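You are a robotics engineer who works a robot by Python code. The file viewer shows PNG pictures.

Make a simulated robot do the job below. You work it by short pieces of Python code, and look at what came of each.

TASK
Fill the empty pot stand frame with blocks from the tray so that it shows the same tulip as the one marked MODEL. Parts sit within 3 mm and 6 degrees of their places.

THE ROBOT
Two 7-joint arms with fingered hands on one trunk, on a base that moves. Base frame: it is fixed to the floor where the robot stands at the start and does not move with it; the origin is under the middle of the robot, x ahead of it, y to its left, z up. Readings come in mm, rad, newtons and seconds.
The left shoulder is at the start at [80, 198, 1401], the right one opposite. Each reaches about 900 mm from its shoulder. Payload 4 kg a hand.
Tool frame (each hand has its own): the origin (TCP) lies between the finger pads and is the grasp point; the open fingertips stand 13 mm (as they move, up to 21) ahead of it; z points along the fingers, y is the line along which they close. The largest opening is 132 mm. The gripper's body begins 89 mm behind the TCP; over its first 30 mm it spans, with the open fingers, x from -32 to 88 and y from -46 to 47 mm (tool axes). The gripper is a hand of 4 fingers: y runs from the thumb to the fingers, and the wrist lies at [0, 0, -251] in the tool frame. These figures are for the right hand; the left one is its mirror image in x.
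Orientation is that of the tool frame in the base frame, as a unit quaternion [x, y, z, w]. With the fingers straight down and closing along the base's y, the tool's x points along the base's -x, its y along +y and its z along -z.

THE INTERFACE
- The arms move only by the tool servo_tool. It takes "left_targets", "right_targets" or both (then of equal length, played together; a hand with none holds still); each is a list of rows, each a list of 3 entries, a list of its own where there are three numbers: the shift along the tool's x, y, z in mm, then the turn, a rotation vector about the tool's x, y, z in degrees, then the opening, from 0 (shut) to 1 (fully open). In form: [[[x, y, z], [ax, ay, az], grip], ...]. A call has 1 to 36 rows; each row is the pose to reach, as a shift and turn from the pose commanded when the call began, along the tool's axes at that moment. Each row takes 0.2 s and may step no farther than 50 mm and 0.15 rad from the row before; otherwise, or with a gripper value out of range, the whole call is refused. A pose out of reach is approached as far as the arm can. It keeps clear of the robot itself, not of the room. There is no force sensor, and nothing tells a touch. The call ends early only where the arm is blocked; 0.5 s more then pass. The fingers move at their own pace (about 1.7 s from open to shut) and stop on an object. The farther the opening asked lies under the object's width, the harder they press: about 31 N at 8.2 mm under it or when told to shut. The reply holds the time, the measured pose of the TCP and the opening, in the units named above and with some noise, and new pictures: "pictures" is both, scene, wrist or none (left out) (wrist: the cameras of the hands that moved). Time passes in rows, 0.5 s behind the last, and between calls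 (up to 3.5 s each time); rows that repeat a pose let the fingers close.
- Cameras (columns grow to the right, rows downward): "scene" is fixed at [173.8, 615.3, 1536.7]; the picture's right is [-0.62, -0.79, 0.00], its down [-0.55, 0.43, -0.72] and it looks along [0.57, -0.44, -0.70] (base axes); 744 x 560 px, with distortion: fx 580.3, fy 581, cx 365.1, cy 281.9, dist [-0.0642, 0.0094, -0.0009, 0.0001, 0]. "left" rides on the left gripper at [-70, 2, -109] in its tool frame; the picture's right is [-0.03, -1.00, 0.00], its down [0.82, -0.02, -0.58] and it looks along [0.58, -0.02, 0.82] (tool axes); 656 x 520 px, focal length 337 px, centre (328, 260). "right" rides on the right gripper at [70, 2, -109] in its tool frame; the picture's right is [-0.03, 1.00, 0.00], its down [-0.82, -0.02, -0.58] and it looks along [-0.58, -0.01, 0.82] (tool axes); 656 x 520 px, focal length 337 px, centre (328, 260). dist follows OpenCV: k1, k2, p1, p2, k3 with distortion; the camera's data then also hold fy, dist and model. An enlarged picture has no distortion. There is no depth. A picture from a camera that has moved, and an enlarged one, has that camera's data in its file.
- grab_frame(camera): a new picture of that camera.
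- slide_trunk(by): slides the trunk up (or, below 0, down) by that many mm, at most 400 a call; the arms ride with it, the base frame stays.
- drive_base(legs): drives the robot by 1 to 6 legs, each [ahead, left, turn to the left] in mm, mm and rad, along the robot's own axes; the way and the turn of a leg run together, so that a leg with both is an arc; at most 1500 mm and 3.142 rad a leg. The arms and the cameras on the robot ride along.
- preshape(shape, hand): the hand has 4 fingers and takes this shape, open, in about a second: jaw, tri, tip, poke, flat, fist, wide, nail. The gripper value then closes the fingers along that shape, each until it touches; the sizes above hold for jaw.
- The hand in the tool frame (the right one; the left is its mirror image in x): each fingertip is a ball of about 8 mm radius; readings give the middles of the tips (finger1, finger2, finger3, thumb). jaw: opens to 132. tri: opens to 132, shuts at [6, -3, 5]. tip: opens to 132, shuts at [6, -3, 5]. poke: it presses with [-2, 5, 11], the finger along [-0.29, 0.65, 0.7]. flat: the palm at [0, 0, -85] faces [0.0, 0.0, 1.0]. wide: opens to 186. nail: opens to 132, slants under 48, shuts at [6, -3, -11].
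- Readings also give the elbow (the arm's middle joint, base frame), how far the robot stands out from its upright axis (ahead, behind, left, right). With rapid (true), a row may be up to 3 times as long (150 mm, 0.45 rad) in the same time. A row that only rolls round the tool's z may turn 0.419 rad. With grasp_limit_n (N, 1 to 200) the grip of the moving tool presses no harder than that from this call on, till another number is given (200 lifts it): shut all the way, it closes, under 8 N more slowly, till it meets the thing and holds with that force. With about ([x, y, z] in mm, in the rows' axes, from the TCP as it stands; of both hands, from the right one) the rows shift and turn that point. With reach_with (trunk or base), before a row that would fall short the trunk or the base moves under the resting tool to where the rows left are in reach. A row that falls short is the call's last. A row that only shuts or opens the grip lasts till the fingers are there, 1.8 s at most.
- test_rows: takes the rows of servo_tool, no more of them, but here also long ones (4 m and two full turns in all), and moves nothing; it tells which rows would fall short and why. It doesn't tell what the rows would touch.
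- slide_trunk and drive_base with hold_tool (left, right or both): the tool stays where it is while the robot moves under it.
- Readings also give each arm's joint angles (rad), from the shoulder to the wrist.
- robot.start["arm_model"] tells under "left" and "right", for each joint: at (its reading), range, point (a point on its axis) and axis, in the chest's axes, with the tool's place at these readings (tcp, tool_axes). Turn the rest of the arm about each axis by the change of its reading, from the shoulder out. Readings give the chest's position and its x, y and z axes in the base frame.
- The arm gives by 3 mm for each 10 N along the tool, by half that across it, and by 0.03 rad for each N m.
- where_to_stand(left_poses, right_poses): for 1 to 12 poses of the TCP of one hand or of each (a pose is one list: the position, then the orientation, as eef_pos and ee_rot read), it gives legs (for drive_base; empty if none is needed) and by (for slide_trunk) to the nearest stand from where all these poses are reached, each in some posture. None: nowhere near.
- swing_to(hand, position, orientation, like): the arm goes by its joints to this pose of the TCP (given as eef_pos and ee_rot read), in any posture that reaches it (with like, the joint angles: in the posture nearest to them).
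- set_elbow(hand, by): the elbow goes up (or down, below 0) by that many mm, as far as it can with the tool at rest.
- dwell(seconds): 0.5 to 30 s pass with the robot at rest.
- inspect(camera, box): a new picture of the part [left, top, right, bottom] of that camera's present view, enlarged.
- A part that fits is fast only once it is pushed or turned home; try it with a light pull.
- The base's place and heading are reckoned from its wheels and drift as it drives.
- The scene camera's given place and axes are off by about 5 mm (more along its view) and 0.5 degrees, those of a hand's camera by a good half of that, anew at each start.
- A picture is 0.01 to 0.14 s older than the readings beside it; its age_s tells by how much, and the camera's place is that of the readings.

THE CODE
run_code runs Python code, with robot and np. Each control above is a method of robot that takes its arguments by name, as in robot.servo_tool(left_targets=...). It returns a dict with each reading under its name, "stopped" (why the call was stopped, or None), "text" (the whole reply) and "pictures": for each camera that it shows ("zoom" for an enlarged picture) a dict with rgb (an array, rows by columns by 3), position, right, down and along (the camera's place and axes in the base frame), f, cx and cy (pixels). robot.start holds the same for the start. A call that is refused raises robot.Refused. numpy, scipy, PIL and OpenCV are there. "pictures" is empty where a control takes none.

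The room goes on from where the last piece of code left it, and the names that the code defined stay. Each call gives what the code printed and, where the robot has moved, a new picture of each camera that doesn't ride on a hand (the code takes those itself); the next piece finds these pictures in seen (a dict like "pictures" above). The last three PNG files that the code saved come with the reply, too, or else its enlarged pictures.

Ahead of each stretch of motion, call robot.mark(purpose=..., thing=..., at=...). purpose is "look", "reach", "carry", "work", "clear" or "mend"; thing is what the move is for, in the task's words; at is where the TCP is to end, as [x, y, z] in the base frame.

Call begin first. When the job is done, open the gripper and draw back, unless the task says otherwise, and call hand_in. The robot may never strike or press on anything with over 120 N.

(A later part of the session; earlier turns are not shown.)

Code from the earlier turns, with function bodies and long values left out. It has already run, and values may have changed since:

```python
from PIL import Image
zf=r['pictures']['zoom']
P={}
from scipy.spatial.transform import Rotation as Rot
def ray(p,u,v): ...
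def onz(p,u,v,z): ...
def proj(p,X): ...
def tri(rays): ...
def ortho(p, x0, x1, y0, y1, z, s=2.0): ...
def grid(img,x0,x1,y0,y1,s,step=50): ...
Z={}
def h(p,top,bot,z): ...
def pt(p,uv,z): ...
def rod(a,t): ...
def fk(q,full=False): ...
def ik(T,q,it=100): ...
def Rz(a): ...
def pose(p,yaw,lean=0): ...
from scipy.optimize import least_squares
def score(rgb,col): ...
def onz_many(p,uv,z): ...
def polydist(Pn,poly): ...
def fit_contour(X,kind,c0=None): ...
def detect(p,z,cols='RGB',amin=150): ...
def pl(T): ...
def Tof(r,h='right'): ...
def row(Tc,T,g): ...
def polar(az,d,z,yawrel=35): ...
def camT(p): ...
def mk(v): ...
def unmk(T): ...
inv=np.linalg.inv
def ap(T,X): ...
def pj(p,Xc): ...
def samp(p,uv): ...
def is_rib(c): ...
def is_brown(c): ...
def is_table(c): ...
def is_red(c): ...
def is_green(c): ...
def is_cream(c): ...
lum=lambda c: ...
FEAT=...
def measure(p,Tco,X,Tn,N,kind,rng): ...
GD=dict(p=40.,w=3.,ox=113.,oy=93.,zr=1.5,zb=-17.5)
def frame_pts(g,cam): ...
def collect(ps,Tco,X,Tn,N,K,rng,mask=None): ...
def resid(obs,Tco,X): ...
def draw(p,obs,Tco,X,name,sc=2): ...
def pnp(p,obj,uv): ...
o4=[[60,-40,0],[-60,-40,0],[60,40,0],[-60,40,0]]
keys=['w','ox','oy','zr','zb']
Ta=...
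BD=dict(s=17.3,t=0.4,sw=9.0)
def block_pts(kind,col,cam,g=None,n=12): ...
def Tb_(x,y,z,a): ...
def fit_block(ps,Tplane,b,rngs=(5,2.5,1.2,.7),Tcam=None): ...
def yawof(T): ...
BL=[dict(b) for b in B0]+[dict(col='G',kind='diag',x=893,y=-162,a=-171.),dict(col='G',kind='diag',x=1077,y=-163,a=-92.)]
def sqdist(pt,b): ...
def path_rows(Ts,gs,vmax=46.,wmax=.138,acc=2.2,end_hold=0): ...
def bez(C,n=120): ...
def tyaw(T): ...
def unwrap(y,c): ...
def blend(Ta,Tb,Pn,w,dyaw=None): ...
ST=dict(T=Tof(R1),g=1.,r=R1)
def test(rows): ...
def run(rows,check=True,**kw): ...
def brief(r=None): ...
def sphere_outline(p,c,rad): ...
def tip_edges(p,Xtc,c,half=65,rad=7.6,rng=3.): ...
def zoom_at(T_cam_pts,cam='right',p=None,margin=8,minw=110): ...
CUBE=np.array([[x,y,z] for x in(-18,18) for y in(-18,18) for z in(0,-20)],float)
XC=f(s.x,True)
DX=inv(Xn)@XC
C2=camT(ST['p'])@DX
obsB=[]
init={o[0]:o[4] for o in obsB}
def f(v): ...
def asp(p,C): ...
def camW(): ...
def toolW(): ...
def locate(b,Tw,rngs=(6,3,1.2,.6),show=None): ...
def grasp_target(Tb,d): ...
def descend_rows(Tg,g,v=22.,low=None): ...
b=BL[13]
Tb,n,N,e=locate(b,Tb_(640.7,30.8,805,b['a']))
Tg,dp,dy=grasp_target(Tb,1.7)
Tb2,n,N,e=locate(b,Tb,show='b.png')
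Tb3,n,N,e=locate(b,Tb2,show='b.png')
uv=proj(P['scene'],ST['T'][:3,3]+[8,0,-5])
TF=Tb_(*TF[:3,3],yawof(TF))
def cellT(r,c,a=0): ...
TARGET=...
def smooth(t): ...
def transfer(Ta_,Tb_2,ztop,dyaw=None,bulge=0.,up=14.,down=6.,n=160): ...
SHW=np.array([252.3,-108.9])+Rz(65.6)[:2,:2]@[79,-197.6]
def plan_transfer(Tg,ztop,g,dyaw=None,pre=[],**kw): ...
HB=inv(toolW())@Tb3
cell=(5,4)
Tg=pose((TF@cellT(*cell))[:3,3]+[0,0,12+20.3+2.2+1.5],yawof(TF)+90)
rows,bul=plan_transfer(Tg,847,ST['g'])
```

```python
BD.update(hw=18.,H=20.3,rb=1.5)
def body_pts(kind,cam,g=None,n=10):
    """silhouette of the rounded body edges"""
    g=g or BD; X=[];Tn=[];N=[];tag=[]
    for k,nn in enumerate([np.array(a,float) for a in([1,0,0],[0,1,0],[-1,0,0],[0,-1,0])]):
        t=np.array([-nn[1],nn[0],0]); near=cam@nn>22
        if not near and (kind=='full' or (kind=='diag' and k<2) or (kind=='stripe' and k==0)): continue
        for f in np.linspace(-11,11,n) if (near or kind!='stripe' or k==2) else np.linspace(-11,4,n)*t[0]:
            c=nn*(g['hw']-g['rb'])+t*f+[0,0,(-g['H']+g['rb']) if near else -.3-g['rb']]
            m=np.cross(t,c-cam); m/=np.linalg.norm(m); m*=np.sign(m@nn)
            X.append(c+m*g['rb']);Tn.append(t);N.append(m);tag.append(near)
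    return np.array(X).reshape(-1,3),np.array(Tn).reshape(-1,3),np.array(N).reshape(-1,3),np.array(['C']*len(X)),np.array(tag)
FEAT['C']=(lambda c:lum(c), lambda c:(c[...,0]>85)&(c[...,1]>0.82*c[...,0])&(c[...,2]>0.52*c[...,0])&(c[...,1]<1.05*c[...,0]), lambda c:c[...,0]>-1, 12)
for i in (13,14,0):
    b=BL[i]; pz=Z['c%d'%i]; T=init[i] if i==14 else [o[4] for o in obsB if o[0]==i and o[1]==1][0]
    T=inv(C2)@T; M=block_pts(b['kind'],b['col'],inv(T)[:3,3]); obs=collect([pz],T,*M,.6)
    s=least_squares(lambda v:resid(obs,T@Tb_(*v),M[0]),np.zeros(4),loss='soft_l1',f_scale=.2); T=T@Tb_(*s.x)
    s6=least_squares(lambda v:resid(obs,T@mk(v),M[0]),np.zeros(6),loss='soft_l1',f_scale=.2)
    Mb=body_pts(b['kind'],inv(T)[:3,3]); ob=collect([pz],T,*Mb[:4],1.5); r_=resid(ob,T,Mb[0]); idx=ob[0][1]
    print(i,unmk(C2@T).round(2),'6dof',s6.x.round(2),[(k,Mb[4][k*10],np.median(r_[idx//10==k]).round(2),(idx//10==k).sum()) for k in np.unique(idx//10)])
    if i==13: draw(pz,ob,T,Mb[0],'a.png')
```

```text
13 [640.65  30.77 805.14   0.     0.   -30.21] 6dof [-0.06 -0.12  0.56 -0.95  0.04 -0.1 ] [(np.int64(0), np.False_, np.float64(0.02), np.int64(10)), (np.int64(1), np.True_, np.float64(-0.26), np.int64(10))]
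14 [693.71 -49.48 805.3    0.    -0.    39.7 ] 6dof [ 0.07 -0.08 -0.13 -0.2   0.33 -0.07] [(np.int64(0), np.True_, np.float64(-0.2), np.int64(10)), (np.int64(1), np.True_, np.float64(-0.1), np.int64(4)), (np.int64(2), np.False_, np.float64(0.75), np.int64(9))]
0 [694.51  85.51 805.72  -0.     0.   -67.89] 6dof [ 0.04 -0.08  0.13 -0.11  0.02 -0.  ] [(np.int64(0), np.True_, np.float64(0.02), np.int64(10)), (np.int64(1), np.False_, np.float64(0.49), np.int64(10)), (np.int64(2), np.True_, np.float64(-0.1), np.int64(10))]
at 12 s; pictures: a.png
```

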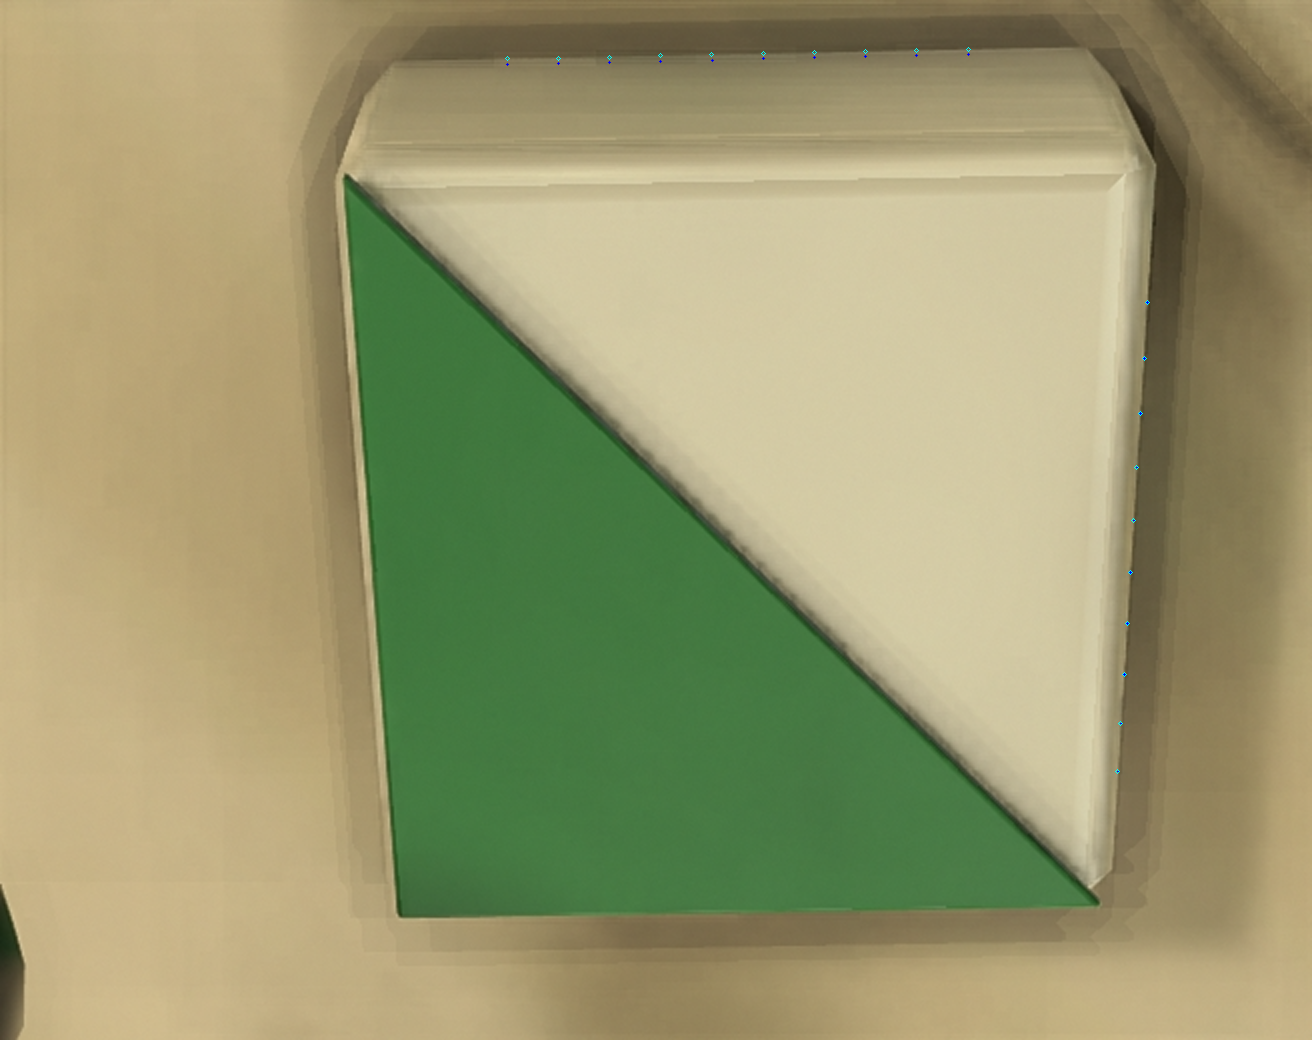

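```python
BD.update(H=20.6)
def held(b,Tcb,show=None,rngs=(4,2,1,.5)):
    """6-dof pose of the held block in the camera"""
    pz=zoom_at(ap(Tcb,CUBE),margin=12); T=Tcb.copy()
    for rng in rngs:
        cam=inv(T)[:3,3]; M=block_pts(b['kind'],b['col'],cam,n=16); Mb=body_pts(b['kind'],cam)
        keep=np.abs(Mb[2][:,2])<.3; keep|=Mb[4]
        obs=collect([pz],T,*M,rng); ob=collect([pz],T,*Mb[:4],max(rng,1.),keep)
        tw=.1 if rng>3 else .01
        def f(v):
            D=T@mk(v); return np.r_[resid(obs,D,M[0]),.5*resid(ob,D,Mb[0]) if ob else [],v*[.003,.003,.003,tw,tw,.003]]
        s=least_squares(f,np.zeros(6),loss='soft_l1',f_scale=.08); T=T@mk(s.x)
    if show: draw(pz,obs+[(pz,)+o[1:] for o in ob],T,np.vstack([M[0],Mb[0]]),show,1)
    n=sum(len(o[1]) for o in obs)
    return T,(n,len(M[0]),sum(len(o[1]) for o in ob),round(float(s.fun[:-6].std()),3)),pz
FILLED={}
def frame_pics():
    return [robot.inspect(camera='right',box=bx)['pictures']['zoom'] for bx in ([0,0,328,260],[328,0,656,260],[0,215,328,475],[328,215,656,475],[200,150,456,353])]
def hidden(X,cam,boxes):
    """is the sight line from X to cam cut by one of the boxes (lo,hi)"""
    hid=np.zeros(len(X),bool); d=cam-X; d=np.where(np.abs(d)<1e-9,1e-9,d)
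    for lo,hi in boxes:
        t1=(lo-X)/d;t2=(hi-X)/d; tn=np.minimum(t1,t2).max(1); tf=np.maximum(t1,t2).min(1); hid|=(tn<tf)&(tf>0)&(tn<1)
    return hid
def frame_fit(Tcf,ps=None,show=None,rngs=(6,3,1.5,.6),extra=[],free=False):
    ps=ps or frame_pics(); T=Tcf.copy(); g=dict(GD)
    boxes=[(cellT(*c)[:3,3]+[-19.3,-19.3,-10],cellT(*c)[:3,3]+[19.3,19.3,10.5]) for c in FILLED]+extra
    for rng in rngs:
        cam=inv(T)[:3,3]; M=frame_pts(g,cam); vis=~hidden(M[0],cam,boxes)&(ap(T,M[0])[:,2]>30)
        obs=collect(ps,T,*M,rng,vis); tw=3. if rng>2 else .3
        s=least_squares(lambda v:np.r_[resid(obs,T@mk(v),M[0]),v*[.003,.003,.003,tw,tw,.003]],np.zeros(6),loss='cauchy',f_scale=max(.1,rng/5)); T=T@mk(s.x)
    if free:
        s2=least_squares(lambda v:np.r_[resid(obs,T@mk(v[:6]),frame_pts(dict(g,**dict(zip(keys,v[6:]))),cam)[0]),(v[6:]-[g[k] for k in keys])*.05],np.r_[np.zeros(6),[g[k] for k in keys]],loss='cauchy',f_scale=.1); print('free',s2.x.round(2))
    if show: Image.fromarray(np.vstack([np.hstack([draw(ps[i+j],obs,T,M[0][vis],None,1) for j in (0,1)]) for i in (0,2)])).save(show)
    r_=s.fun[:-6]; J=s.jac[:-6]; sd=np.sqrt(np.diag(np.linalg.pinv(J.T@J)))*.1
    return T,(len(r_),round(float(np.median(np.abs(r_))),3),sd.round(2).tolist()),ps
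b=BL[13]
Tcb,ib,pz=held(b,inv(XC)@HB,'b.png'); HB2=XC@Tcb; print(ib,'in tool',HB2[:3,3].round(2),'moved',unmk(inv(HB)@HB2).round(2))
Tcf,iff,ps=frame_fit(inv(camW())@TF,show='a.png',free=True); print(iff,unmk(camW()@Tcf).round(2))
print('block vs cell',unmk(inv(Tcf@cellT(*cell,TARGET[cell][2]))@Tcb).round(2))
```

```text
(48, 48, 20, 0.118) in tool [-0.81 -0.21  2.99] moved [ 0.08  0.06 -0.83  0.21  0.36  0.2 ]
free [ 2.1000e-01  2.5000e-01 -7.8000e-01 -8.0000e-02  6.0000e-02  2.0000e-02
  2.3700e+00  1.1222e+02  9.2000e+01  1.3400e+00 -1.8510e+01]
(228, 0.057, [0.02, 0.02, 0.03, 0.02, 0.02, 0.01]) [5.8057e+02 3.5998e+02 7.9866e+02 2.8000e-01 5.0000e-02 1.4170e+01]
block vs cell [ 2.35  1.74 31.06 -0.15  0.52  0.48]
at 12 s; pictures: b.png, a.png
```

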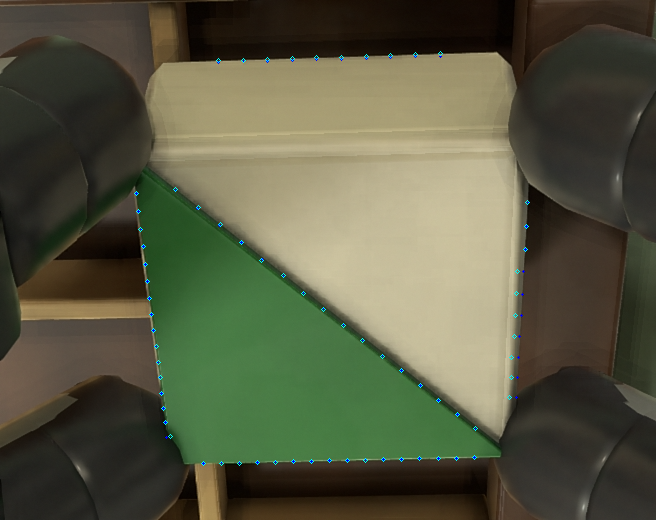

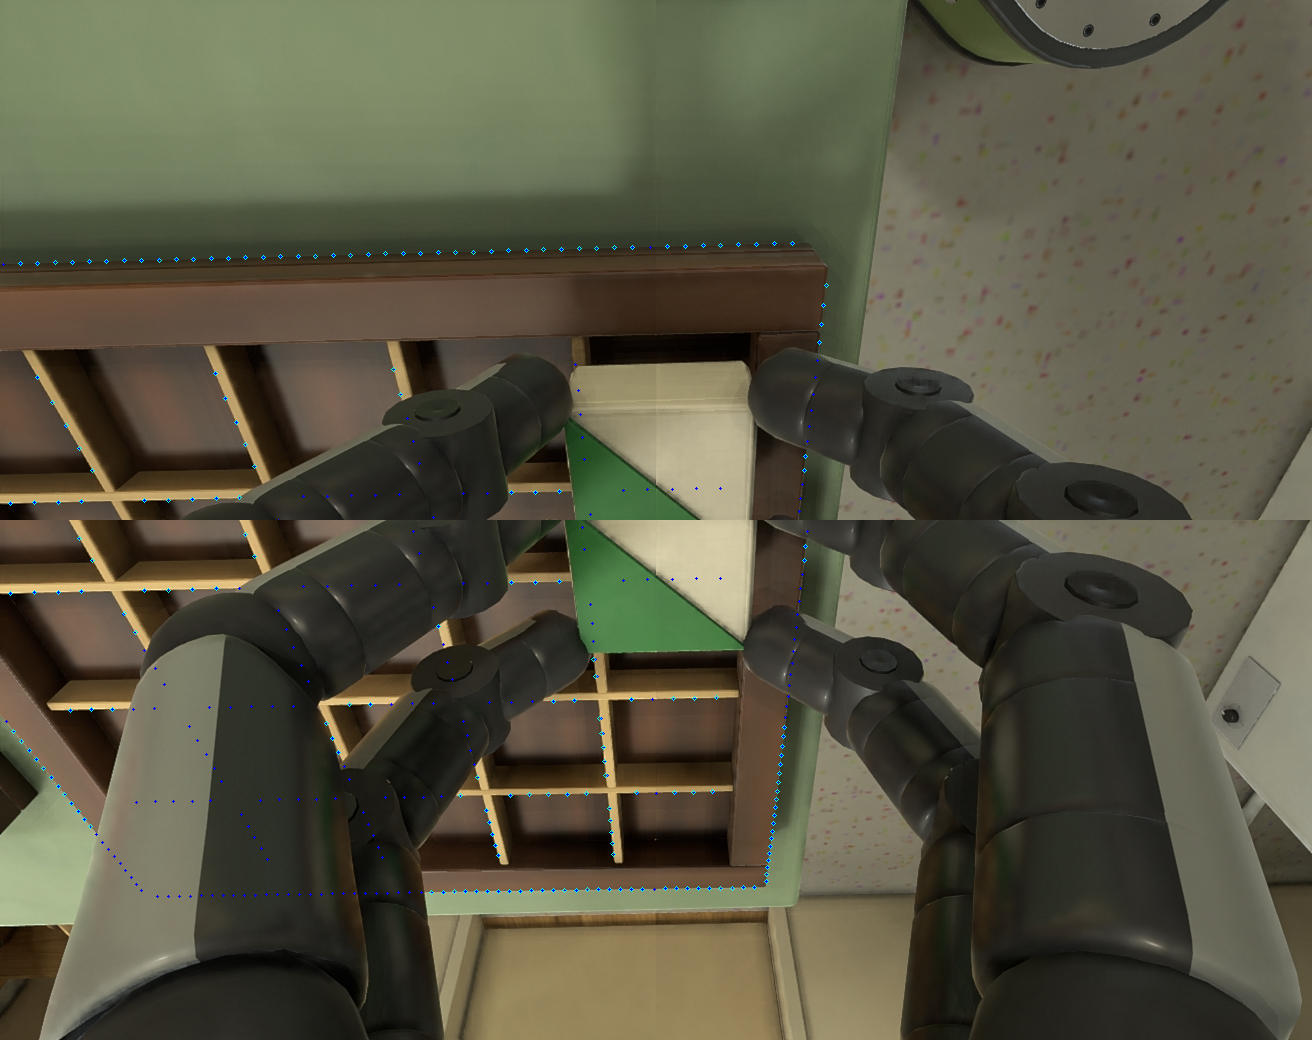

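```python
VIEWS=[([Z['rf']],Ta,[]),([zf],Tb if False else pnp(zf,o4,[(333,131),(522,254),(224,237),(416,373)]),[]),(ps,Tcf,[])]
def joint(VIEWS):
    Ts=[v[1].copy() for v in VIEWS]; g=dict(GD); n=len(Ts)
    for rng in (3,1.2,.6,.6):
        cams=[inv(T)[:3,3] for T in Ts]; obs=[]
        for v,T,c in zip(VIEWS,Ts,cams):
            M=frame_pts(g,c); obs.append(collect(v[0],T,*M,rng,~hidden(M[0],c,v[2])&(ap(T,M[0])[:,2]>30)))
        def f(v):
            gg=dict(g,**dict(zip(keys,v[6*n:])))
            return np.concatenate([resid(o,T@mk(v[6*i:6*i+6]),frame_pts(gg,c)[0]) for i,(o,T,c) in enumerate(zip(obs,Ts,cams))])
        s=least_squares(f,np.r_[np.zeros(6*n),[g[k] for k in keys]],loss='cauchy',f_scale=.15)
        Ts=[T@mk(s.x[6*i:6*i+6]) for i,T in enumerate(Ts)]; g.update(zip(keys,s.x[6*n:]))
    print(len(s.fun),np.median(np.abs(s.fun)).round(3),s.x[6*n:].round(2)); return g,Ts
g,Ts=joint(VIEWS); GD.update(g); Tcf=Ts[2]
def held(b,Tcb,show=None,rngs=(4,2,1,.5,.35),pz=None):
    pz=pz or zoom_at(ap(Tcb,CUBE),margin=12); T=Tcb.copy()
    for rng in rngs:
        cam=inv(T)[:3,3]; M=block_pts(b['kind'],b['col'],cam,n=16); Mb=body_pts(b['kind'],cam)
        side=(np.abs(Mb[2][:,2])<.3)&~Mb[4]
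        obs=collect([pz],T,*M,rng); ob=collect([pz],T,*Mb[:4],max(rng,1.),Mb[4])
        if rng<.6: ob+=collect([pz],T,*Mb[:4],rng,side)
        tw=.1 if rng>3 else .01
        def f(v):
            D=T@mk(v); return np.r_[resid(obs,D,M[0]),.5*resid(ob,D,Mb[0]) if ob else [],v*[.003,.003,.003,tw,tw,.003]]
        s=least_squares(f,np.zeros(6),loss='cauchy',f_scale=max(.08,rng/8)); T=T@mk(s.x)
    if show: draw(pz,obs+ob,T,np.vstack([M[0],Mb[0]]),show,1)
    n=sum(len(o[1]) for o in obs)
    return T,(n,len(M[0]),sum(len(o[1]) for o in ob),round(float(s.fun[:-6].std()),3)),pz
Tcb,ib,pz=held(b,Tcb,'b.png',pz=pz); print(ib)
def relcell(Tcf,Tcb,cell):
    """block in the frame's axes from its cell: bottom middle, tilt, yaw error"""
    D=inv(Tcf@cellT(*cell))@Tcb; bot=ap(D,[0,0,-BD['H']]); mod=90 if TARGET[cell][1]=='full' else 360
    ey=(yawof(D)-TARGET[cell][2]+mod/2)%mod-mod/2
    return bot,np.degrees(D[:2,2]),ey,D
def place_target(Tcf,Tcb,cell,zbot,level=True):
    """commanded pose that brings the block's bottom middle to zbot over the ribs' top"""
    bot,tilt,ey,D=relcell(Tcf,Tcb,cell)
    Tcell_tool=inv(Tcf@cellT(*cell))@inv(XC)     # tool in the cell's axes
    Rc=Rz(-ey)
    if level and np.linalg.norm(tilt)>1.0: Rc=Rc@Rot.align_vectors([[0,0,1]],[D[:3,2]])[0].as_matrix()
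    M=np.eye(4); M[:3,:3]=Rc; M[:3,3]=np.array([0,0,zbot])-Rc@bot
    return ST['T']@inv(Tcell_tool)@M@Tcell_tool
print([np.round(a,2) for a in relcell(Tcf,Tcb,cell)[:3]])
Tg=place_target(Tcf,Tcb,cell,2.5); print(unmk(inv(ST['T'])@Tg).round(2))
run(descend_rows(Tg,ST['g'],v=8)); brief()
Tcb,ib,pz=held(b,Tcb,'b.png'); Tcf,iff,ps=frame_fit(inv(camW())@Tb_(580.6,360,798.2,14.17),show='a.png')
print(ib,iff,unmk(camW()@Tcf).round(2),(XC@Tcb)[:3,3].round(2)); print([np.round(a,2) for a in relcell(Tcf,Tcb,cell)[:3]])
```

```text
847 0.037 [  2.69 112.02  91.98   1.29 -17.38]
(48, 48, 20, 0.075)
[array([ 2.12,  1.49, 11.31]), array([0.46, 0.72]), np.float64(0.47)]
[ 1.42  2.08  8.83 -0.   -0.    0.47]
t 13.6 pos [519.4, 281.5, 824.2] err [ 0.3  0.3 -0.5] w 34.2 tips [[17.8, 24.1, 5.9], [-17.5, 24.0, 5.2], [-18.1, -24.1, 5.0], [17.6, -23.8, 5.1]] q [-0.29, -0.115, 0.641, 1.133, 2.457, 2.044, 0.51] trunk [252.5, -107.9, 1379.2]
(48, 48, 19, 0.061) (205, 0.033, [0.02, 0.02, 0.02, 0.02, 0.01, 0.01]) [5.8014e+02 3.5944e+02 7.9837e+02 2.4000e-01 6.0000e-02 1.4150e+01] [-0.97 -0.1   3.02]
[array([0.91, 0.35, 2.91]), array([-0.14,  0.77]), np.float64(0.29)]
at 14 s; pictures: scene, b.png, a.png
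```

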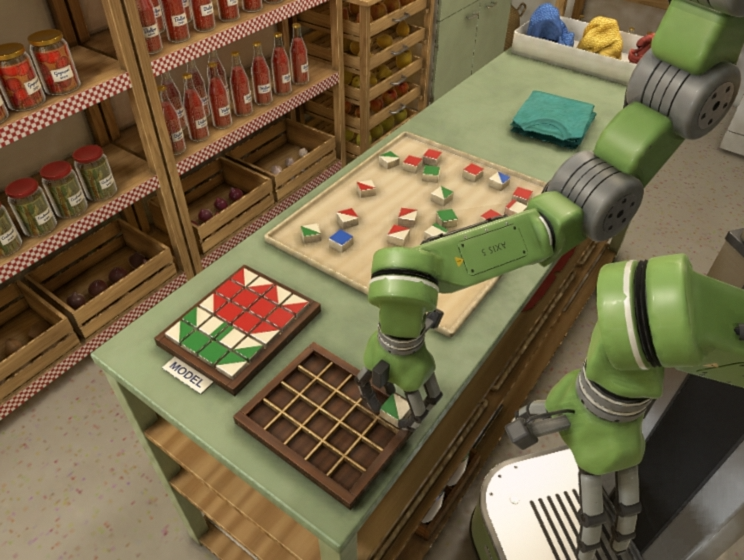

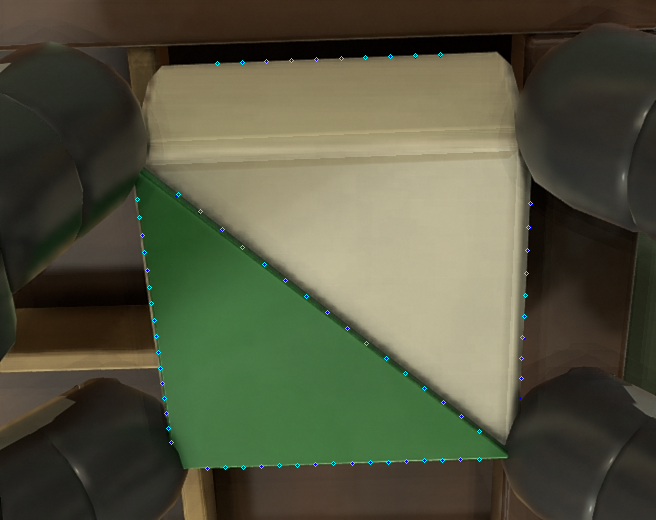

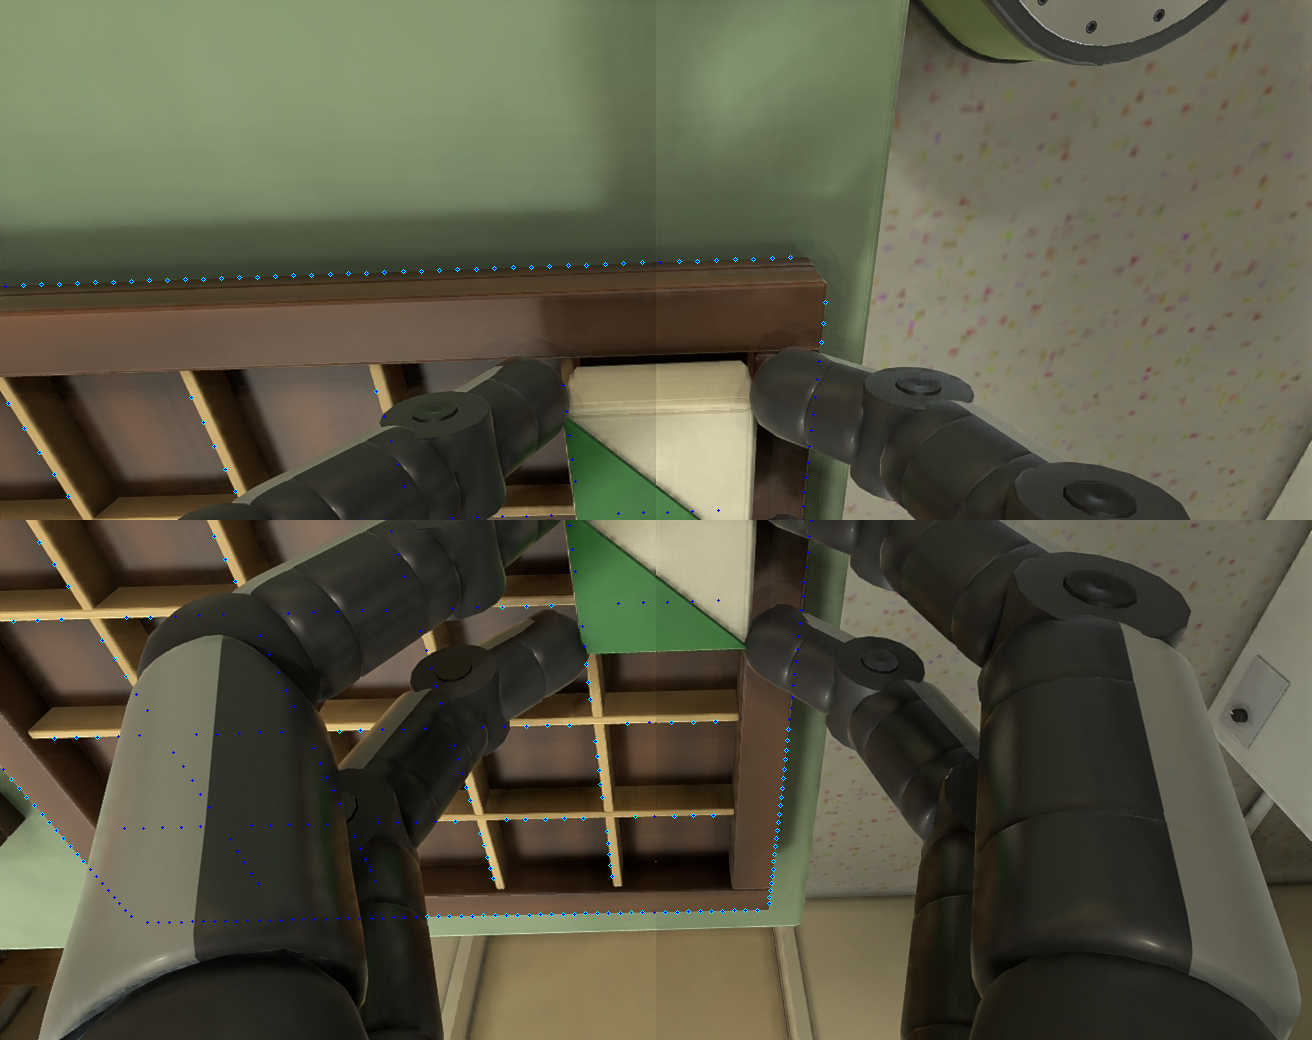

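```python
VL=[]
def vlog(tag):
    A=inv(Tcf)@inv(XC); Cm=inv(TF)@ST['T']
    e=np.r_[A[:3,3]-Cm[:3,3],np.degrees(Rot.from_matrix(A[:3,:3]@Cm[:3,:3].T).as_rotvec())]
    VL.append(dict(tag=tag,A=A,C=Cm,q=ST['r']['right_joint angles'],e=e,hb=XC@Tcb,rep=inv(TF)@toolW(),trunk=ST['r']['chest position'][2])); print(tag,'actual-cmd',e.round(2))
TF=Tb_(580.4,359.7,798.4,14.16)
vlog('13 low')
T1=place_target(Tcf,Tcb,cell,2.3); T2=place_target(Tcf,Tcb,cell,-1.); T3=place_target(Tcf,Tcb,cell,-6.0)
run([(T1,ST['g']),(T2,ST['g']),(T3,ST['g'])]); brief()
Tcb,ib,pz=held(b,Tcb,'b.png'); Tcf,iff,ps=frame_fit(inv(camW())@TF)
print(ib,iff,unmk(camW()@Tcf).round(2),(XC@Tcb)[:3,3].round(2)); print([np.round(a,2) for a in relcell(Tcf,Tcb,cell)[:3]]); vlog('13 in')
```

```text
13 low actual-cmd [-0.56  0.75  0.24 -0.41  0.33  0.19]
t 14.7 pos [518.1, 281.2, 814.8] err [-0.2  0.4 -1. ] w 34.7 tips [[17.7, 22.7, 5.0], [-17.5, 24.0, 5.2], [-18.1, -24.1, 5.0], [18.8, -24.0, 5.5]] q [-0.291, -0.106, 0.618, 1.124, 2.475, 2.011, 0.538] trunk [251.9, -107.2, 1378.6]
(42, 48, 13, 0.08) (199, 0.029, [0.02, 0.02, 0.02, 0.02, 0.01, 0.01]) [5.8049e+02 3.6110e+02 7.9700e+02 2.3000e-01 1.0000e-01 1.4190e+01] [-4.27 -1.37  9.26]
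[array([  0.32,   6.13, -12.03]), array([ 2.31, -8.26]), np.float64(1.5)]
13 in actual-cmd [-0.71  0.35  0.26 -0.49  0.34 -0.03]
at 15 s; pictures: scene, b.png
```

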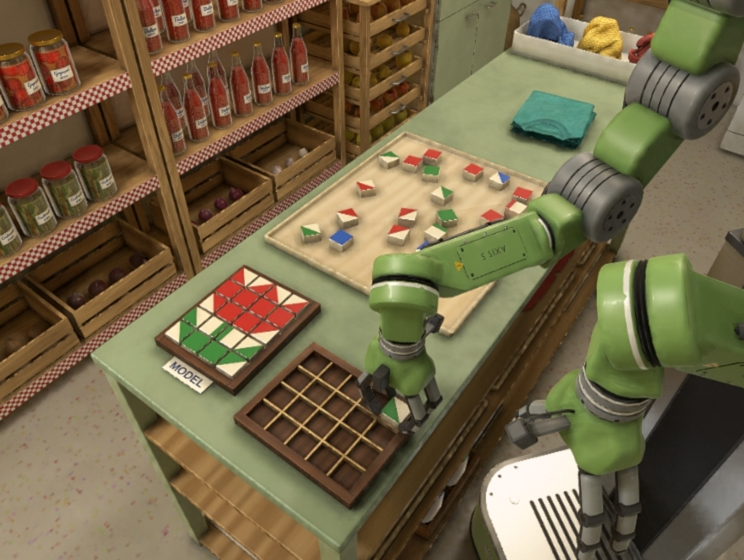

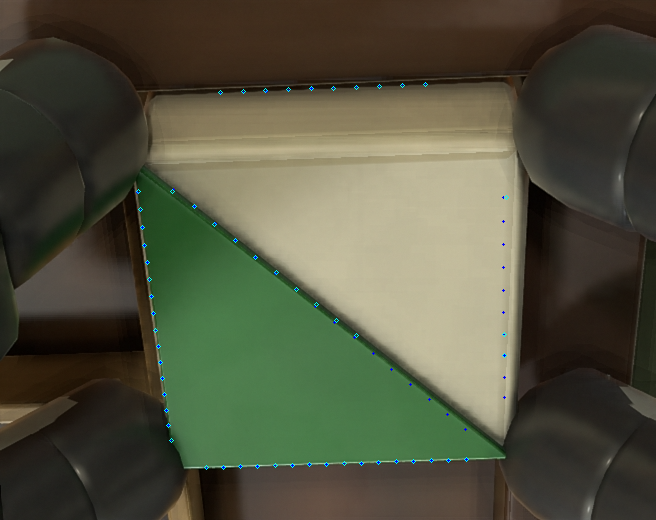

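```python
import random, itertools
# scene map -> hand frame
for b_ in BL: b_['X']=np.array([b_['x']-8.5,b_['y']+.8]); b_['A']=b_['a']-.2
FY=14.16
def bdist(pt,c):
    q=np.abs((pt-c['X'])@Rz(c['A'])[:2,:2])-18; return np.linalg.norm(np.maximum(q,0))+min(q.max(),0)
def balls(b_,yaw,y=28.7): return [b_['X']+Rz(yaw)[:2,:2]@[sx*18,sy*y] for sx in(1,-1) for sy in(1,-1)]
CLR={(b_['id'],k):{c['id']:min(bdist(p_,c) for p_ in balls(b_,b_['A']+90*k))-8 for c in BL if c is not b_} for b_ in BL for k in(0,1)}
def azd(X): d=X-SHW; return np.degrees(np.arctan2(d[1],d[0])),np.linalg.norm(d)
for b_ in BL:
    if b_['col']!='B' and b_['id'] not in(7,13): print(b_['id'],b_['col'],b_['kind'],np.round(azd(b_['X'])),round(b_['A']),[[(j,round(v,1)) for j,v in CLR[b_['id'],k].items() if v<5] for k in(0,1)])
```

```text
0 R diag [ 41. 310.] -68 [[], []]
1 R full [ 34. 366.] 91 [[], []]
2 R diag [  2. 257.] 58 [[(14, np.float64(3.9))], []]
3 R diag [ 18. 393.] -62 [[], []]
4 R full [-12. 299.] 5 [[], []]
5 R diag [ 20. 511.] -104 [[], []]
6 R diag [ 10. 413.] -52 [[], []]
8 R full [-30. 356.] 22 [[(7, np.float64(-0.3))], []]
9 R diag [  8. 547.] 67 [[], []]
10 R full [-20. 468.] 100 [[], []]
11 R full [ -7. 558.] 24 [[(12, np.float64(-5.9))], [(12, np.float64(4.8)), (18, np.float64(-0.5)), (23, np.float64(2.3))]]
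12 R full [-13. 561.] 24 [[(11, np.float64(-5.8))], [(11, np.float64(5.0))]]
14 G stripe [ 17. 242.] 40 [[], []]
15 G diag [ 28. 552.] 67 [[(20, np.float64(4.6))], []]
16 G stripe [ 11. 335.] -81 [[], [(17, np.float64(-1.8)), (19, np.float64(0.3))]]
17 G full [  1. 353.] 66 [[(16, np.float64(-1.0))], [(16, np.float64(-4.2))]]
18 G full [ -9. 502.] 40 [[(11, np.float64(4.0))], [(11, np.float64(-3.5))]]
22 G diag [ -5. 420.] -170 [[], []]
23 G diag [ -4. 602.] -93 [[(11, np.float64(-3.4))], [(11, np.float64(1.2))]]
at 15 s; pictures: none, as the robot has not moved
```

```python
RIMS=[(np.array([-112,-92,-17.]),np.array([112,-78.,1.5])),(np.array([-112,78,-17.]),np.array([112,92,1.5])),(np.array([-112,-92,-17.]),np.array([-98,92,1.5])),(np.array([98,-92,-17.]),np.array([112,92,1.5]))]
def held(b,Tcb,show=None,rngs=(4,2,1,.5,.35),pz=None,Tcf=None,bottom=True,tw0=.01):
    pz=pz or zoom_at(ap(Tcb,CUBE),margin=12); T=Tcb.copy()
    for rng in rngs:
        cam=inv(T)[:3,3]; M=block_pts(b['kind'],b['col'],cam,n=16); Mb=body_pts(b['kind'],cam)
        side=(np.abs(Mb[2][:,2])<.3)&~Mb[4]; bot=Mb[4]&bottom
        if Tcf is not None and bottom:
            boxes=[(cellT(*c)[:3,3]+[-19,-19,-10],cellT(*c)[:3,3]+[19,19,10.6]) for c in FILLED]+RIMS
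            bot=bot&~hidden(ap(inv(Tcf)@T,Mb[0]),inv(Tcf)[:3,3],boxes)
        obs=collect([pz],T,*M,rng); ob=collect([pz],T,*Mb[:4],min(max(rng,.8),1.5),bot) if rng<3 else []
        if rng<.6: ob+=collect([pz],T,*Mb[:4],rng,side)
        tw=.3 if rng>1.5 else tw0
        def f(v):
            D=T@mk(v); tl=unmk(inv(Tcb)@D)[3:5]
            return np.r_[resid(obs,D,M[0]),.5*resid(ob,D,Mb[0]) if ob else [],v[[0,1,2,5]]*.003,tl*tw]
        s=least_squares(f,np.zeros(6),loss='cauchy',f_scale=max(.08,rng/8)); T=T@mk(s.x)
    if show: draw(pz,obs+ob,T,np.vstack([M[0],Mb[0]]),show,1)
    n=sum(len(o[1]) for o in obs)
    return T,(n,len(M[0]),sum(len(o[1]) for o in ob),round(float(np.median(np.abs(s.fun[:-6]))),3)),pz
Tcb,ib,pz=held(b,inv(XC)@VL[0]['hb'],pz=pz,bottom=False,tw0=.1); print(ib,[np.round(a,2) for a in relcell(Tcf,Tcb,cell)[:3]])
NAME=lambda b:{'R':'red','G':'green'}[b['col']]+{'full':' block','diag':' half block','stripe':' stem block'}[b['kind']]
ZT=805.6; GO=43/132; GC=32.5/132
def pick_yaw(b,cell,pyaw,near=None):
    if b['kind']=='full': return near+unwrap((b['A']-near)*4,0)/4
    return unwrap(b['A']+pyaw-TARGET[cell][2],60)
def let_go(drop=0.):
    """lower by drop, open, and rise clear of the frame"""
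    T=ST['T'].copy(); T[2,3]-=drop
    return ([(T,ST['g'])] if drop>.05 else [])+[(T,GO)]
def reach(i,yaw,pre=[],hz=25.):
    b=BL[i]; Tg=pose([*b['X'],ZT+3+hz],yaw); T0_=ST['T']
    Ts0=pre[-1][0] if pre else T0_
    dy=yaw-unwrap(tyaw(Ts0),60)
    for bul in (0,15,30,45,60,80,100,125,150):
        Ts,w,vm=transfer(Ts0,Tg,842,dy,bul,up=16,down=2)
        rows=pre+[(T,GO) for T,_ in path_rows(Ts,0,vmax=vm,acc=1.8)]
        t=test(rows)
        if t.startswith('every'): return rows,bul,Tg
    raise RuntimeError(t)
def do_reach(i,yaw,pre=[]):
    rows,bul,Tg=reach(i,yaw,pre); print('reach',i,'rows',len(rows),'bulge',bul)
    robot.mark(purpose='reach',thing=NAME(BL[i]),at=[round(float(v),1) for v in(*Tg[:2,3],ZT+3)])
    run(rows,check=False); brief()
robot.mark(purpose='clear',thing='green half block',at=(ST['T'][:3,3]-[0,0,2]).round(1).tolist())
run(let_go(2.0)); brief()
FILLED[cell]=13; BL[13]['gone']=True
Tcf,iff,ps=frame_fit(inv(camW())@TF)
def seated(c,Tcf,pz=None,show=None):
    col,kind,a=TARGET[c]; bb=dict(col=col,kind=kind); T=Tcf@cellT(*c,a)@Tb_(0,0,10.6,0)
    T,ib,pz=held(bb,T,show,pz=pz,bottom=False,tw0=.05,rngs=(2,1,.5,.35)); D=inv(Tcf@cellT(*c,a))@T
    return unmk(inv(Tcf@cellT(*c))@T)[:3].round(2),unmk(D)[3:].round(2),ib
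print(seated(cell,Tcf,show='b.png'))
```

```text
(48, 48, 9, 0.009) [array([-0.05,  0.11, -6.11]), array([ 0.03, -0.3 ]), np.float64(-0.18)]
t 16.4 pos [518.9, 280.7, 813.3] err [ 0.6 -0.1 -0.5] w 43.2 tips [[17.8, 27.7, 5.4], [-17.2, 28.9, 5.0], [-17.9, -28.3, 4.1], [19.0, -28.9, 4.3]] q [-0.29, -0.103, 0.613, 1.121, 2.48, 2.004, 0.539] trunk [251.8, -107.5, 1378.6]
(array([ 0.28,  0.15, 11.23]), array([-0.01, -0.03, -0.73]), (48, 48, 10, 0.006))
at 16 s; pictures: scene, b.png
```

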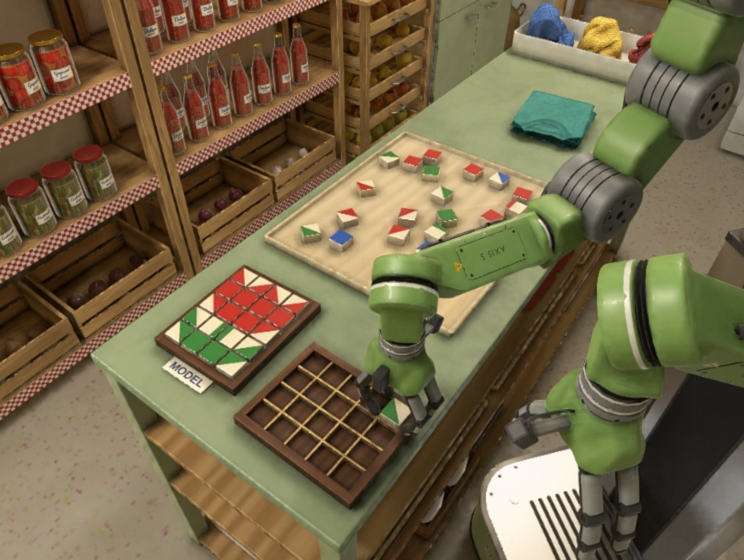

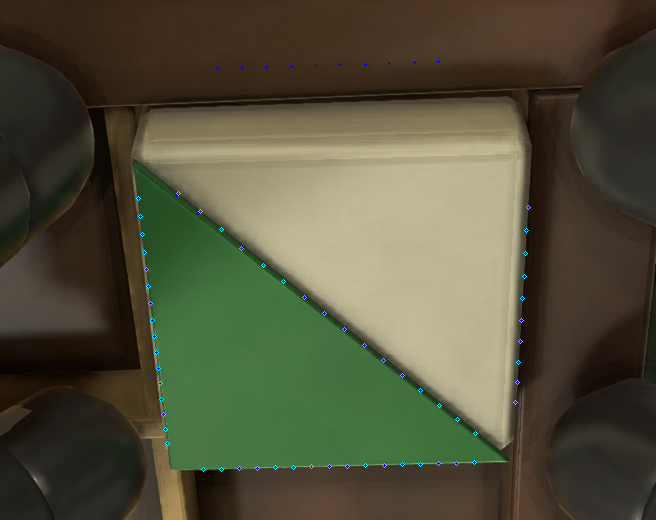

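```python
ZS=11.2
def look_block(i,show=None):
    b=BL[i]; Tb,n,N,e=locate(b,Tb_(*b['X'],ZT,b['A']),show=show)
    print('block',i,unmk(Tb)[[0,1,2,5]].round(2),'map diff',(Tb[:2,3]-b['X']).round(1),n,N,round(e,3))
    assert n>=.7*N and e<.08 and abs(Tb[2,3]-ZT)<3.5
    return Tb
CUR=dict(i=0,cell=(1,4),pyaw=0)
do_reach(0,pick_yaw(BL[0],(1,4),0))
Tb=look_block(0,'b.png'); print(grasp_target(Tb,1.3)[1:])
Image.fromarray(ST['p']['rgb']).save('a.png')
```

```text
reach 0 rows 10 bulge 0
t 18.9 pos [698.0, 86.4, 832.5] err [ 1.   0.1 -1.1] w 43.0 tips [[17.8, 27.7, 5.4], [-17.2, 28.9, 5.0], [-18.0, -28.3, 5.2], [19.0, -29.6, 5.0]] q [0.424, -0.527, 0.836, 1.382, 2.435, 2.084, -0.372] trunk [252.8, -108.7, 1379.9]
block 0 [694.8   86.16 807.72 -67.91] map diff [-2.2 -0.2] 36 36 0.009
(array([ -0.85017632,  -0.09244767, -22.47592479]), np.float64(-0.09947567647674305))
at 19 s; pictures: scene, b.png, a.png
```

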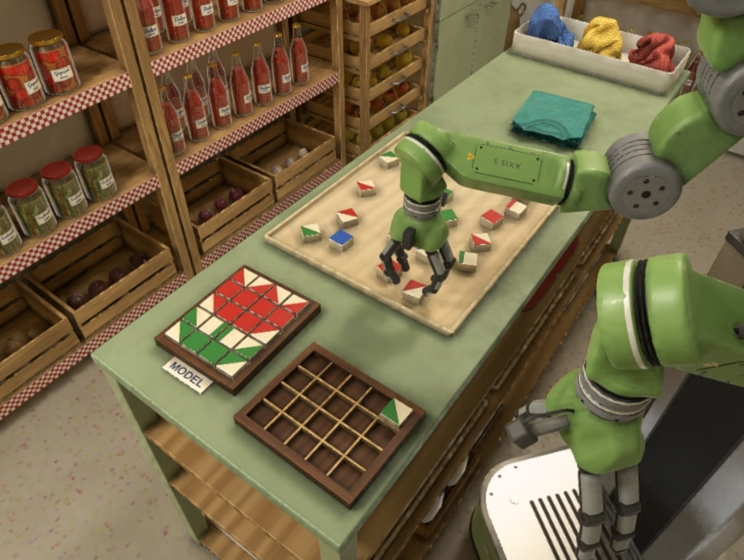

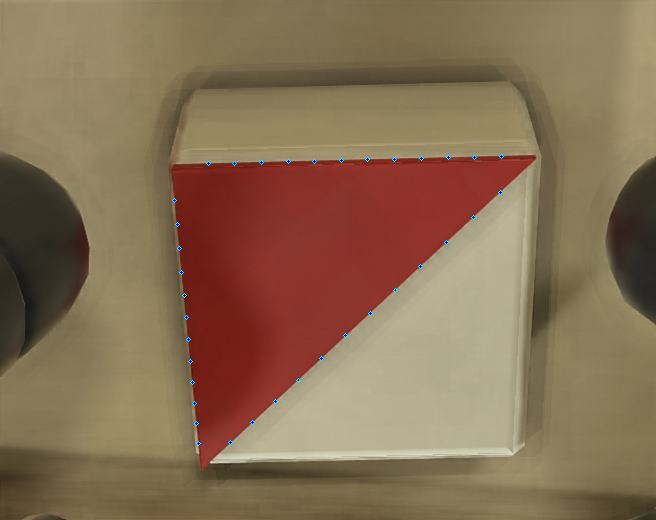

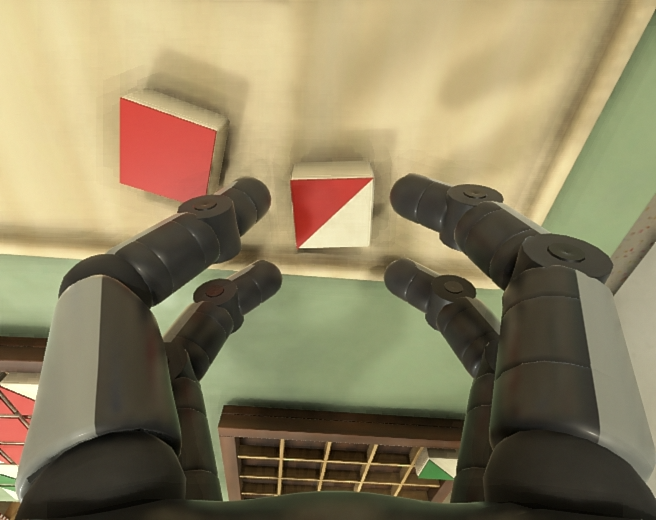

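```python
EOFF={0:np.zeros(3),90:np.array([-.9,.6,.25]),180:np.zeros(3)}   # actual minus commanded, frame axes
def grasp_rows(Tb,d,shift=0.):
    Tg,dp,dy=grasp_target(Tb,d); Tg=Tg@Tb_(0,shift,0,0)
    assert np.abs(dp[:2]).max()<8 and abs(dy)<4,(dp,dy)
    rows=descend_rows(Tg,ST['g'],v=14)
    return rows+[(Tg,ST['g']),(Tg,GC)],Tg
def carry_rows(Tfrom,cell,pyaw,pre,zb=4.,hz=3.):
    Tg=pose(ap(TF,cellT(*cell)[:3,3]+[0,0,zb+BD['H']+hz]-EOFF[pyaw]),yawof(TF)+pyaw)
    dy=yawof(TF)+pyaw-unwrap(tyaw(Tfrom),60)
    for bul in (0,15,30,45,60,80,100,125,150):
        Ts,w,vm=transfer(Tfrom,Tg,848,dy,bul,up=16,down=12)
        rows=pre+[(T,GC) for T,_ in path_rows(Ts,0,vmax=vm,acc=1.8)]
        t=test(rows)
        if t.startswith('every'): return rows,bul,Tg
    raise RuntimeError(t)
def do_pick_carry(Tb,d=1.3,shift=0.,zb=4.):
    global HB
    i,cell,pyaw=CUR['i'],CUR['cell'],CUR['pyaw']
    pre,Tg=grasp_rows(Tb,d,shift)
    rows,bul,Tend=carry_rows(Tg,cell,pyaw,pre,zb,4.1-d); print('carry rows',len(rows),'bulge',bul)
    HB=inv(pose([0,0,0],tyaw(toolW())+grasp_target(Tb,d)[2]))@Tb_(0,0,-(4.1-d),yawof(Tb))
    robot.mark(purpose='reach',thing=NAME(BL[i]),at=Tg[:3,3].round(1).tolist())
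    run(pre,check=False); wd=ST['r']['right_width']
    Tcb,ib,pz=held(BL[i],inv(XC)@HB,bottom=False,tw0=.05); H=XC@Tcb
    print('gripped: width',wd,'in tool',H[:3,3].round(2),unmk(inv(HB)@H)[3:].round(2),ib)
    assert 32.8<wd<36.5 and abs(H[0,3])<2.5 and ib[0]>.6*ib[1]
    HB=H; BL[i]['gone']=True
    rows,bul,Tend=carry_rows(Tg,cell,pyaw,[],zb,H[2,3]+.5)
    robot.mark(purpose='carry',thing=NAME(BL[i]),at=(Tend[:3,3]-[0,0,zb+7]).round(1).tolist())
    run(rows,check=False); brief()
def gauge(tag,bottom=True,show=True):
    global Tcf,Tcb,HB,ps
    i,cell=CUR['i'],CUR['cell']
    Tcf,iff,ps=frame_fit(inv(camW())@TF,show='a.png' if show else None)
    Tcb,ib,pz=held(BL[i],inv(XC)@HB,'b.png' if show else None,Tcf=Tcf,bottom=bottom,tw0=.01 if bottom else .03); HB=XC@Tcb
    bot,tilt,ey,D=relcell(Tcf,Tcb,cell)
    print(tag,'bottom',bot.round(2),'tilt',tilt.round(2),'yaw',round(ey,2),'| in tool',HB[:3,3].round(2),ib,'| frame',unmk(camW()@Tcf).round(2),iff); vlog(f'{i} {tag}')
    return bot,tilt,ey
do_pick_carry(Tb)
_=gauge('over')
```

```text
carry rows 23 bulge 0
gripped: width 32.9 in tool [-0.5   0.48  3.3 ] [-0.17  0.43  0.24] (48, 48, 6, 0.012)
t 24.9 pos [672.5, 320.0, 826.1] err [-0.1 -1.1 -0.7] w 34.1 tips [[17.7, 24.0, 4.8], [-17.8, 24.2, 4.5], [-17.7, -24.0, 4.8], [18.6, -23.7, 4.5]] q [0.014, 0.302, 0.328, 0.976, 2.501, 1.957, 1.813] trunk [253.0, -107.5, 1379.1]
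over bottom [-0.35  0.78  4.99] tilt [-0.78 -0.12] yaw 1.02 | in tool [-1.06  0.19  2.84] (48, 48, 18, 0.022) | frame [ 5.8183e+02  3.5999e+02  7.9841e+02  5.0000e-02 -3.0000e-02  1.4200e+01] (91, 0.028, [0.02, 0.03, 0.07, 0.05, 0.06, 0.02])
0 over actual-cmd [-1.69  0.55  0.02  0.01 -0.09  0.13]
at 25 s; pictures: scene, a.png, b.png
```

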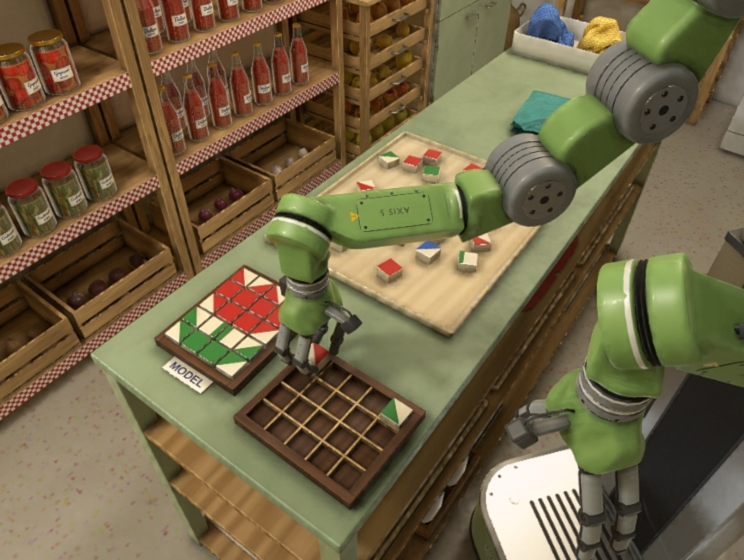

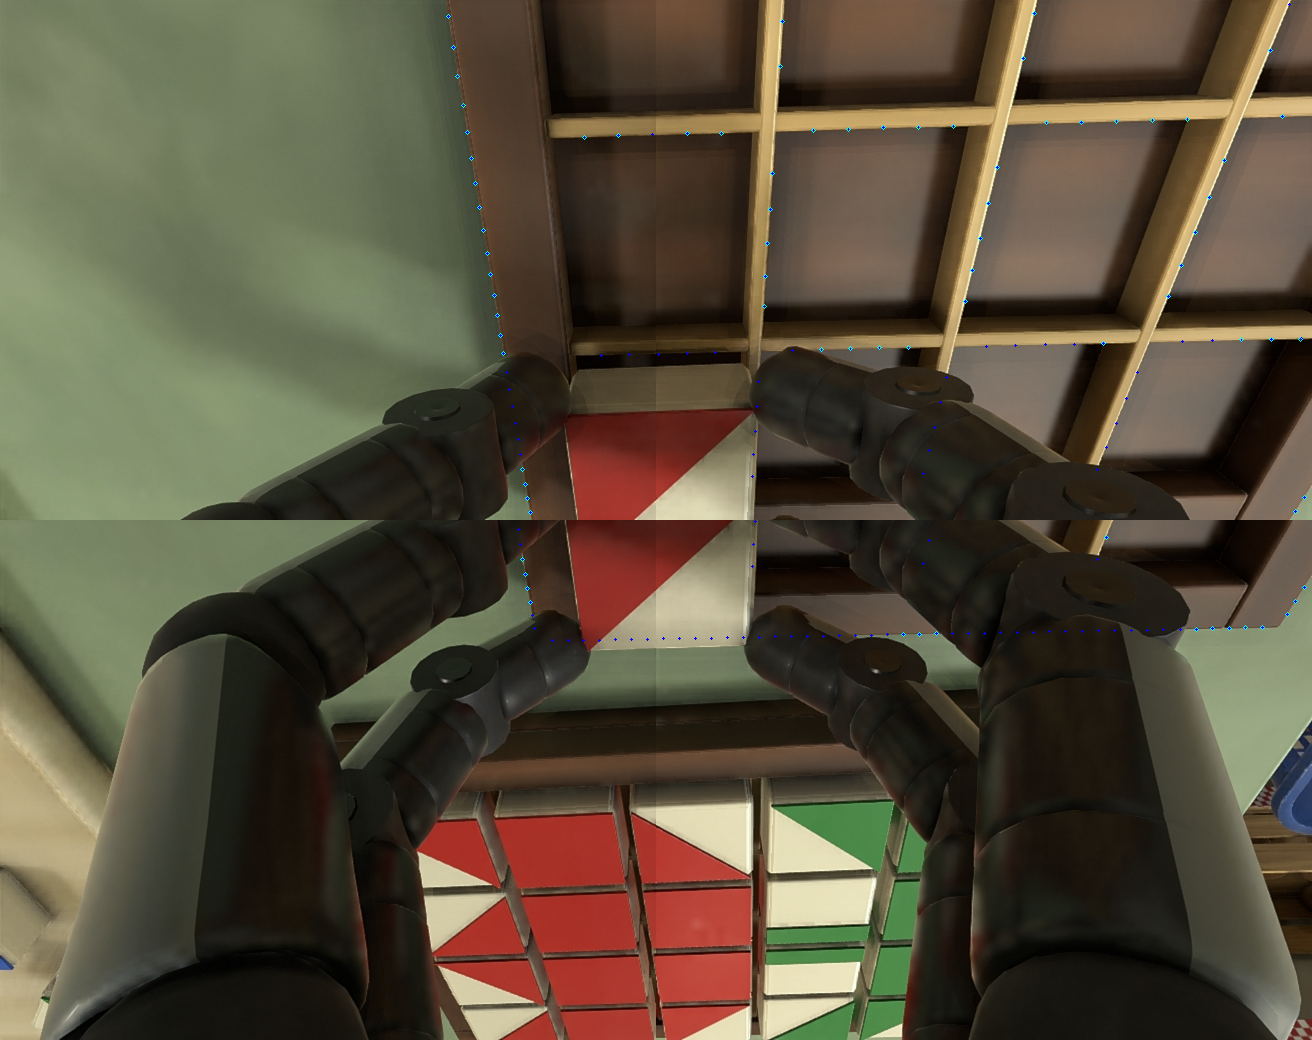

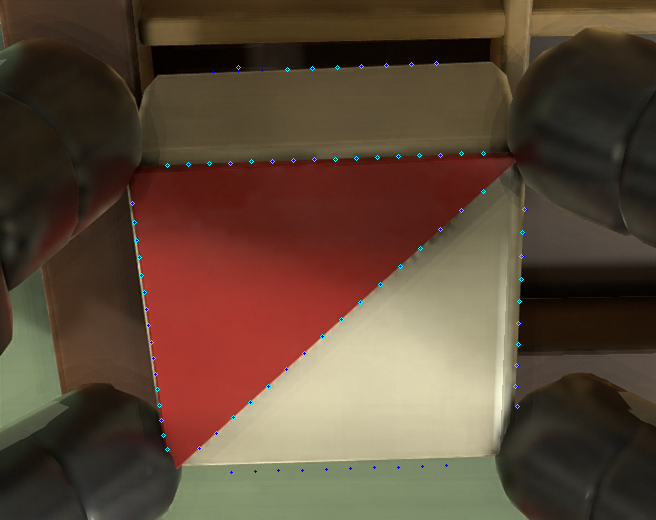

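```python
def do_insert(zs=(2.8,-1.,-7.)):
    rows=[(place_target(Tcf,Tcb,CUR['cell'],z),GC) for z in zs]
    run(rows,check=False); brief()
do_insert()
_=gauge('in',bottom=False)
```

```text
t 26.0 pos [673.8, 319.3, 814.8] err [ 0.7 -1.1 -0. ] w 34.4 tips [[17.7, 24.0, 4.8], [-17.8, 25.4, 4.4], [-17.7, -24.0, 4.8], [18.6, -23.7, 4.5]] q [0.017, 0.318, 0.297, 0.955, 2.527, 1.906, 1.852] trunk [252.8, -107.3, 1379.1]
in bottom [ 0.47 -0.5  -7.42] tilt [-0.66  0.05] yaw -0.05 | in tool [-1.04  0.39  3.01] (48, 48, 10, 0.025) | frame [5.8132e+02 3.6016e+02 7.9779e+02 8.0000e-02 2.0000e-02 1.4260e+01] (97, 0.016, [0.03, 0.03, 0.07, 0.03, 0.04, 0.02])
0 in actual-cmd [-1.14 -0.09 -0.21  0.02 -0.09  0.22]
at 26 s; pictures: scene, a.png, b.png
```

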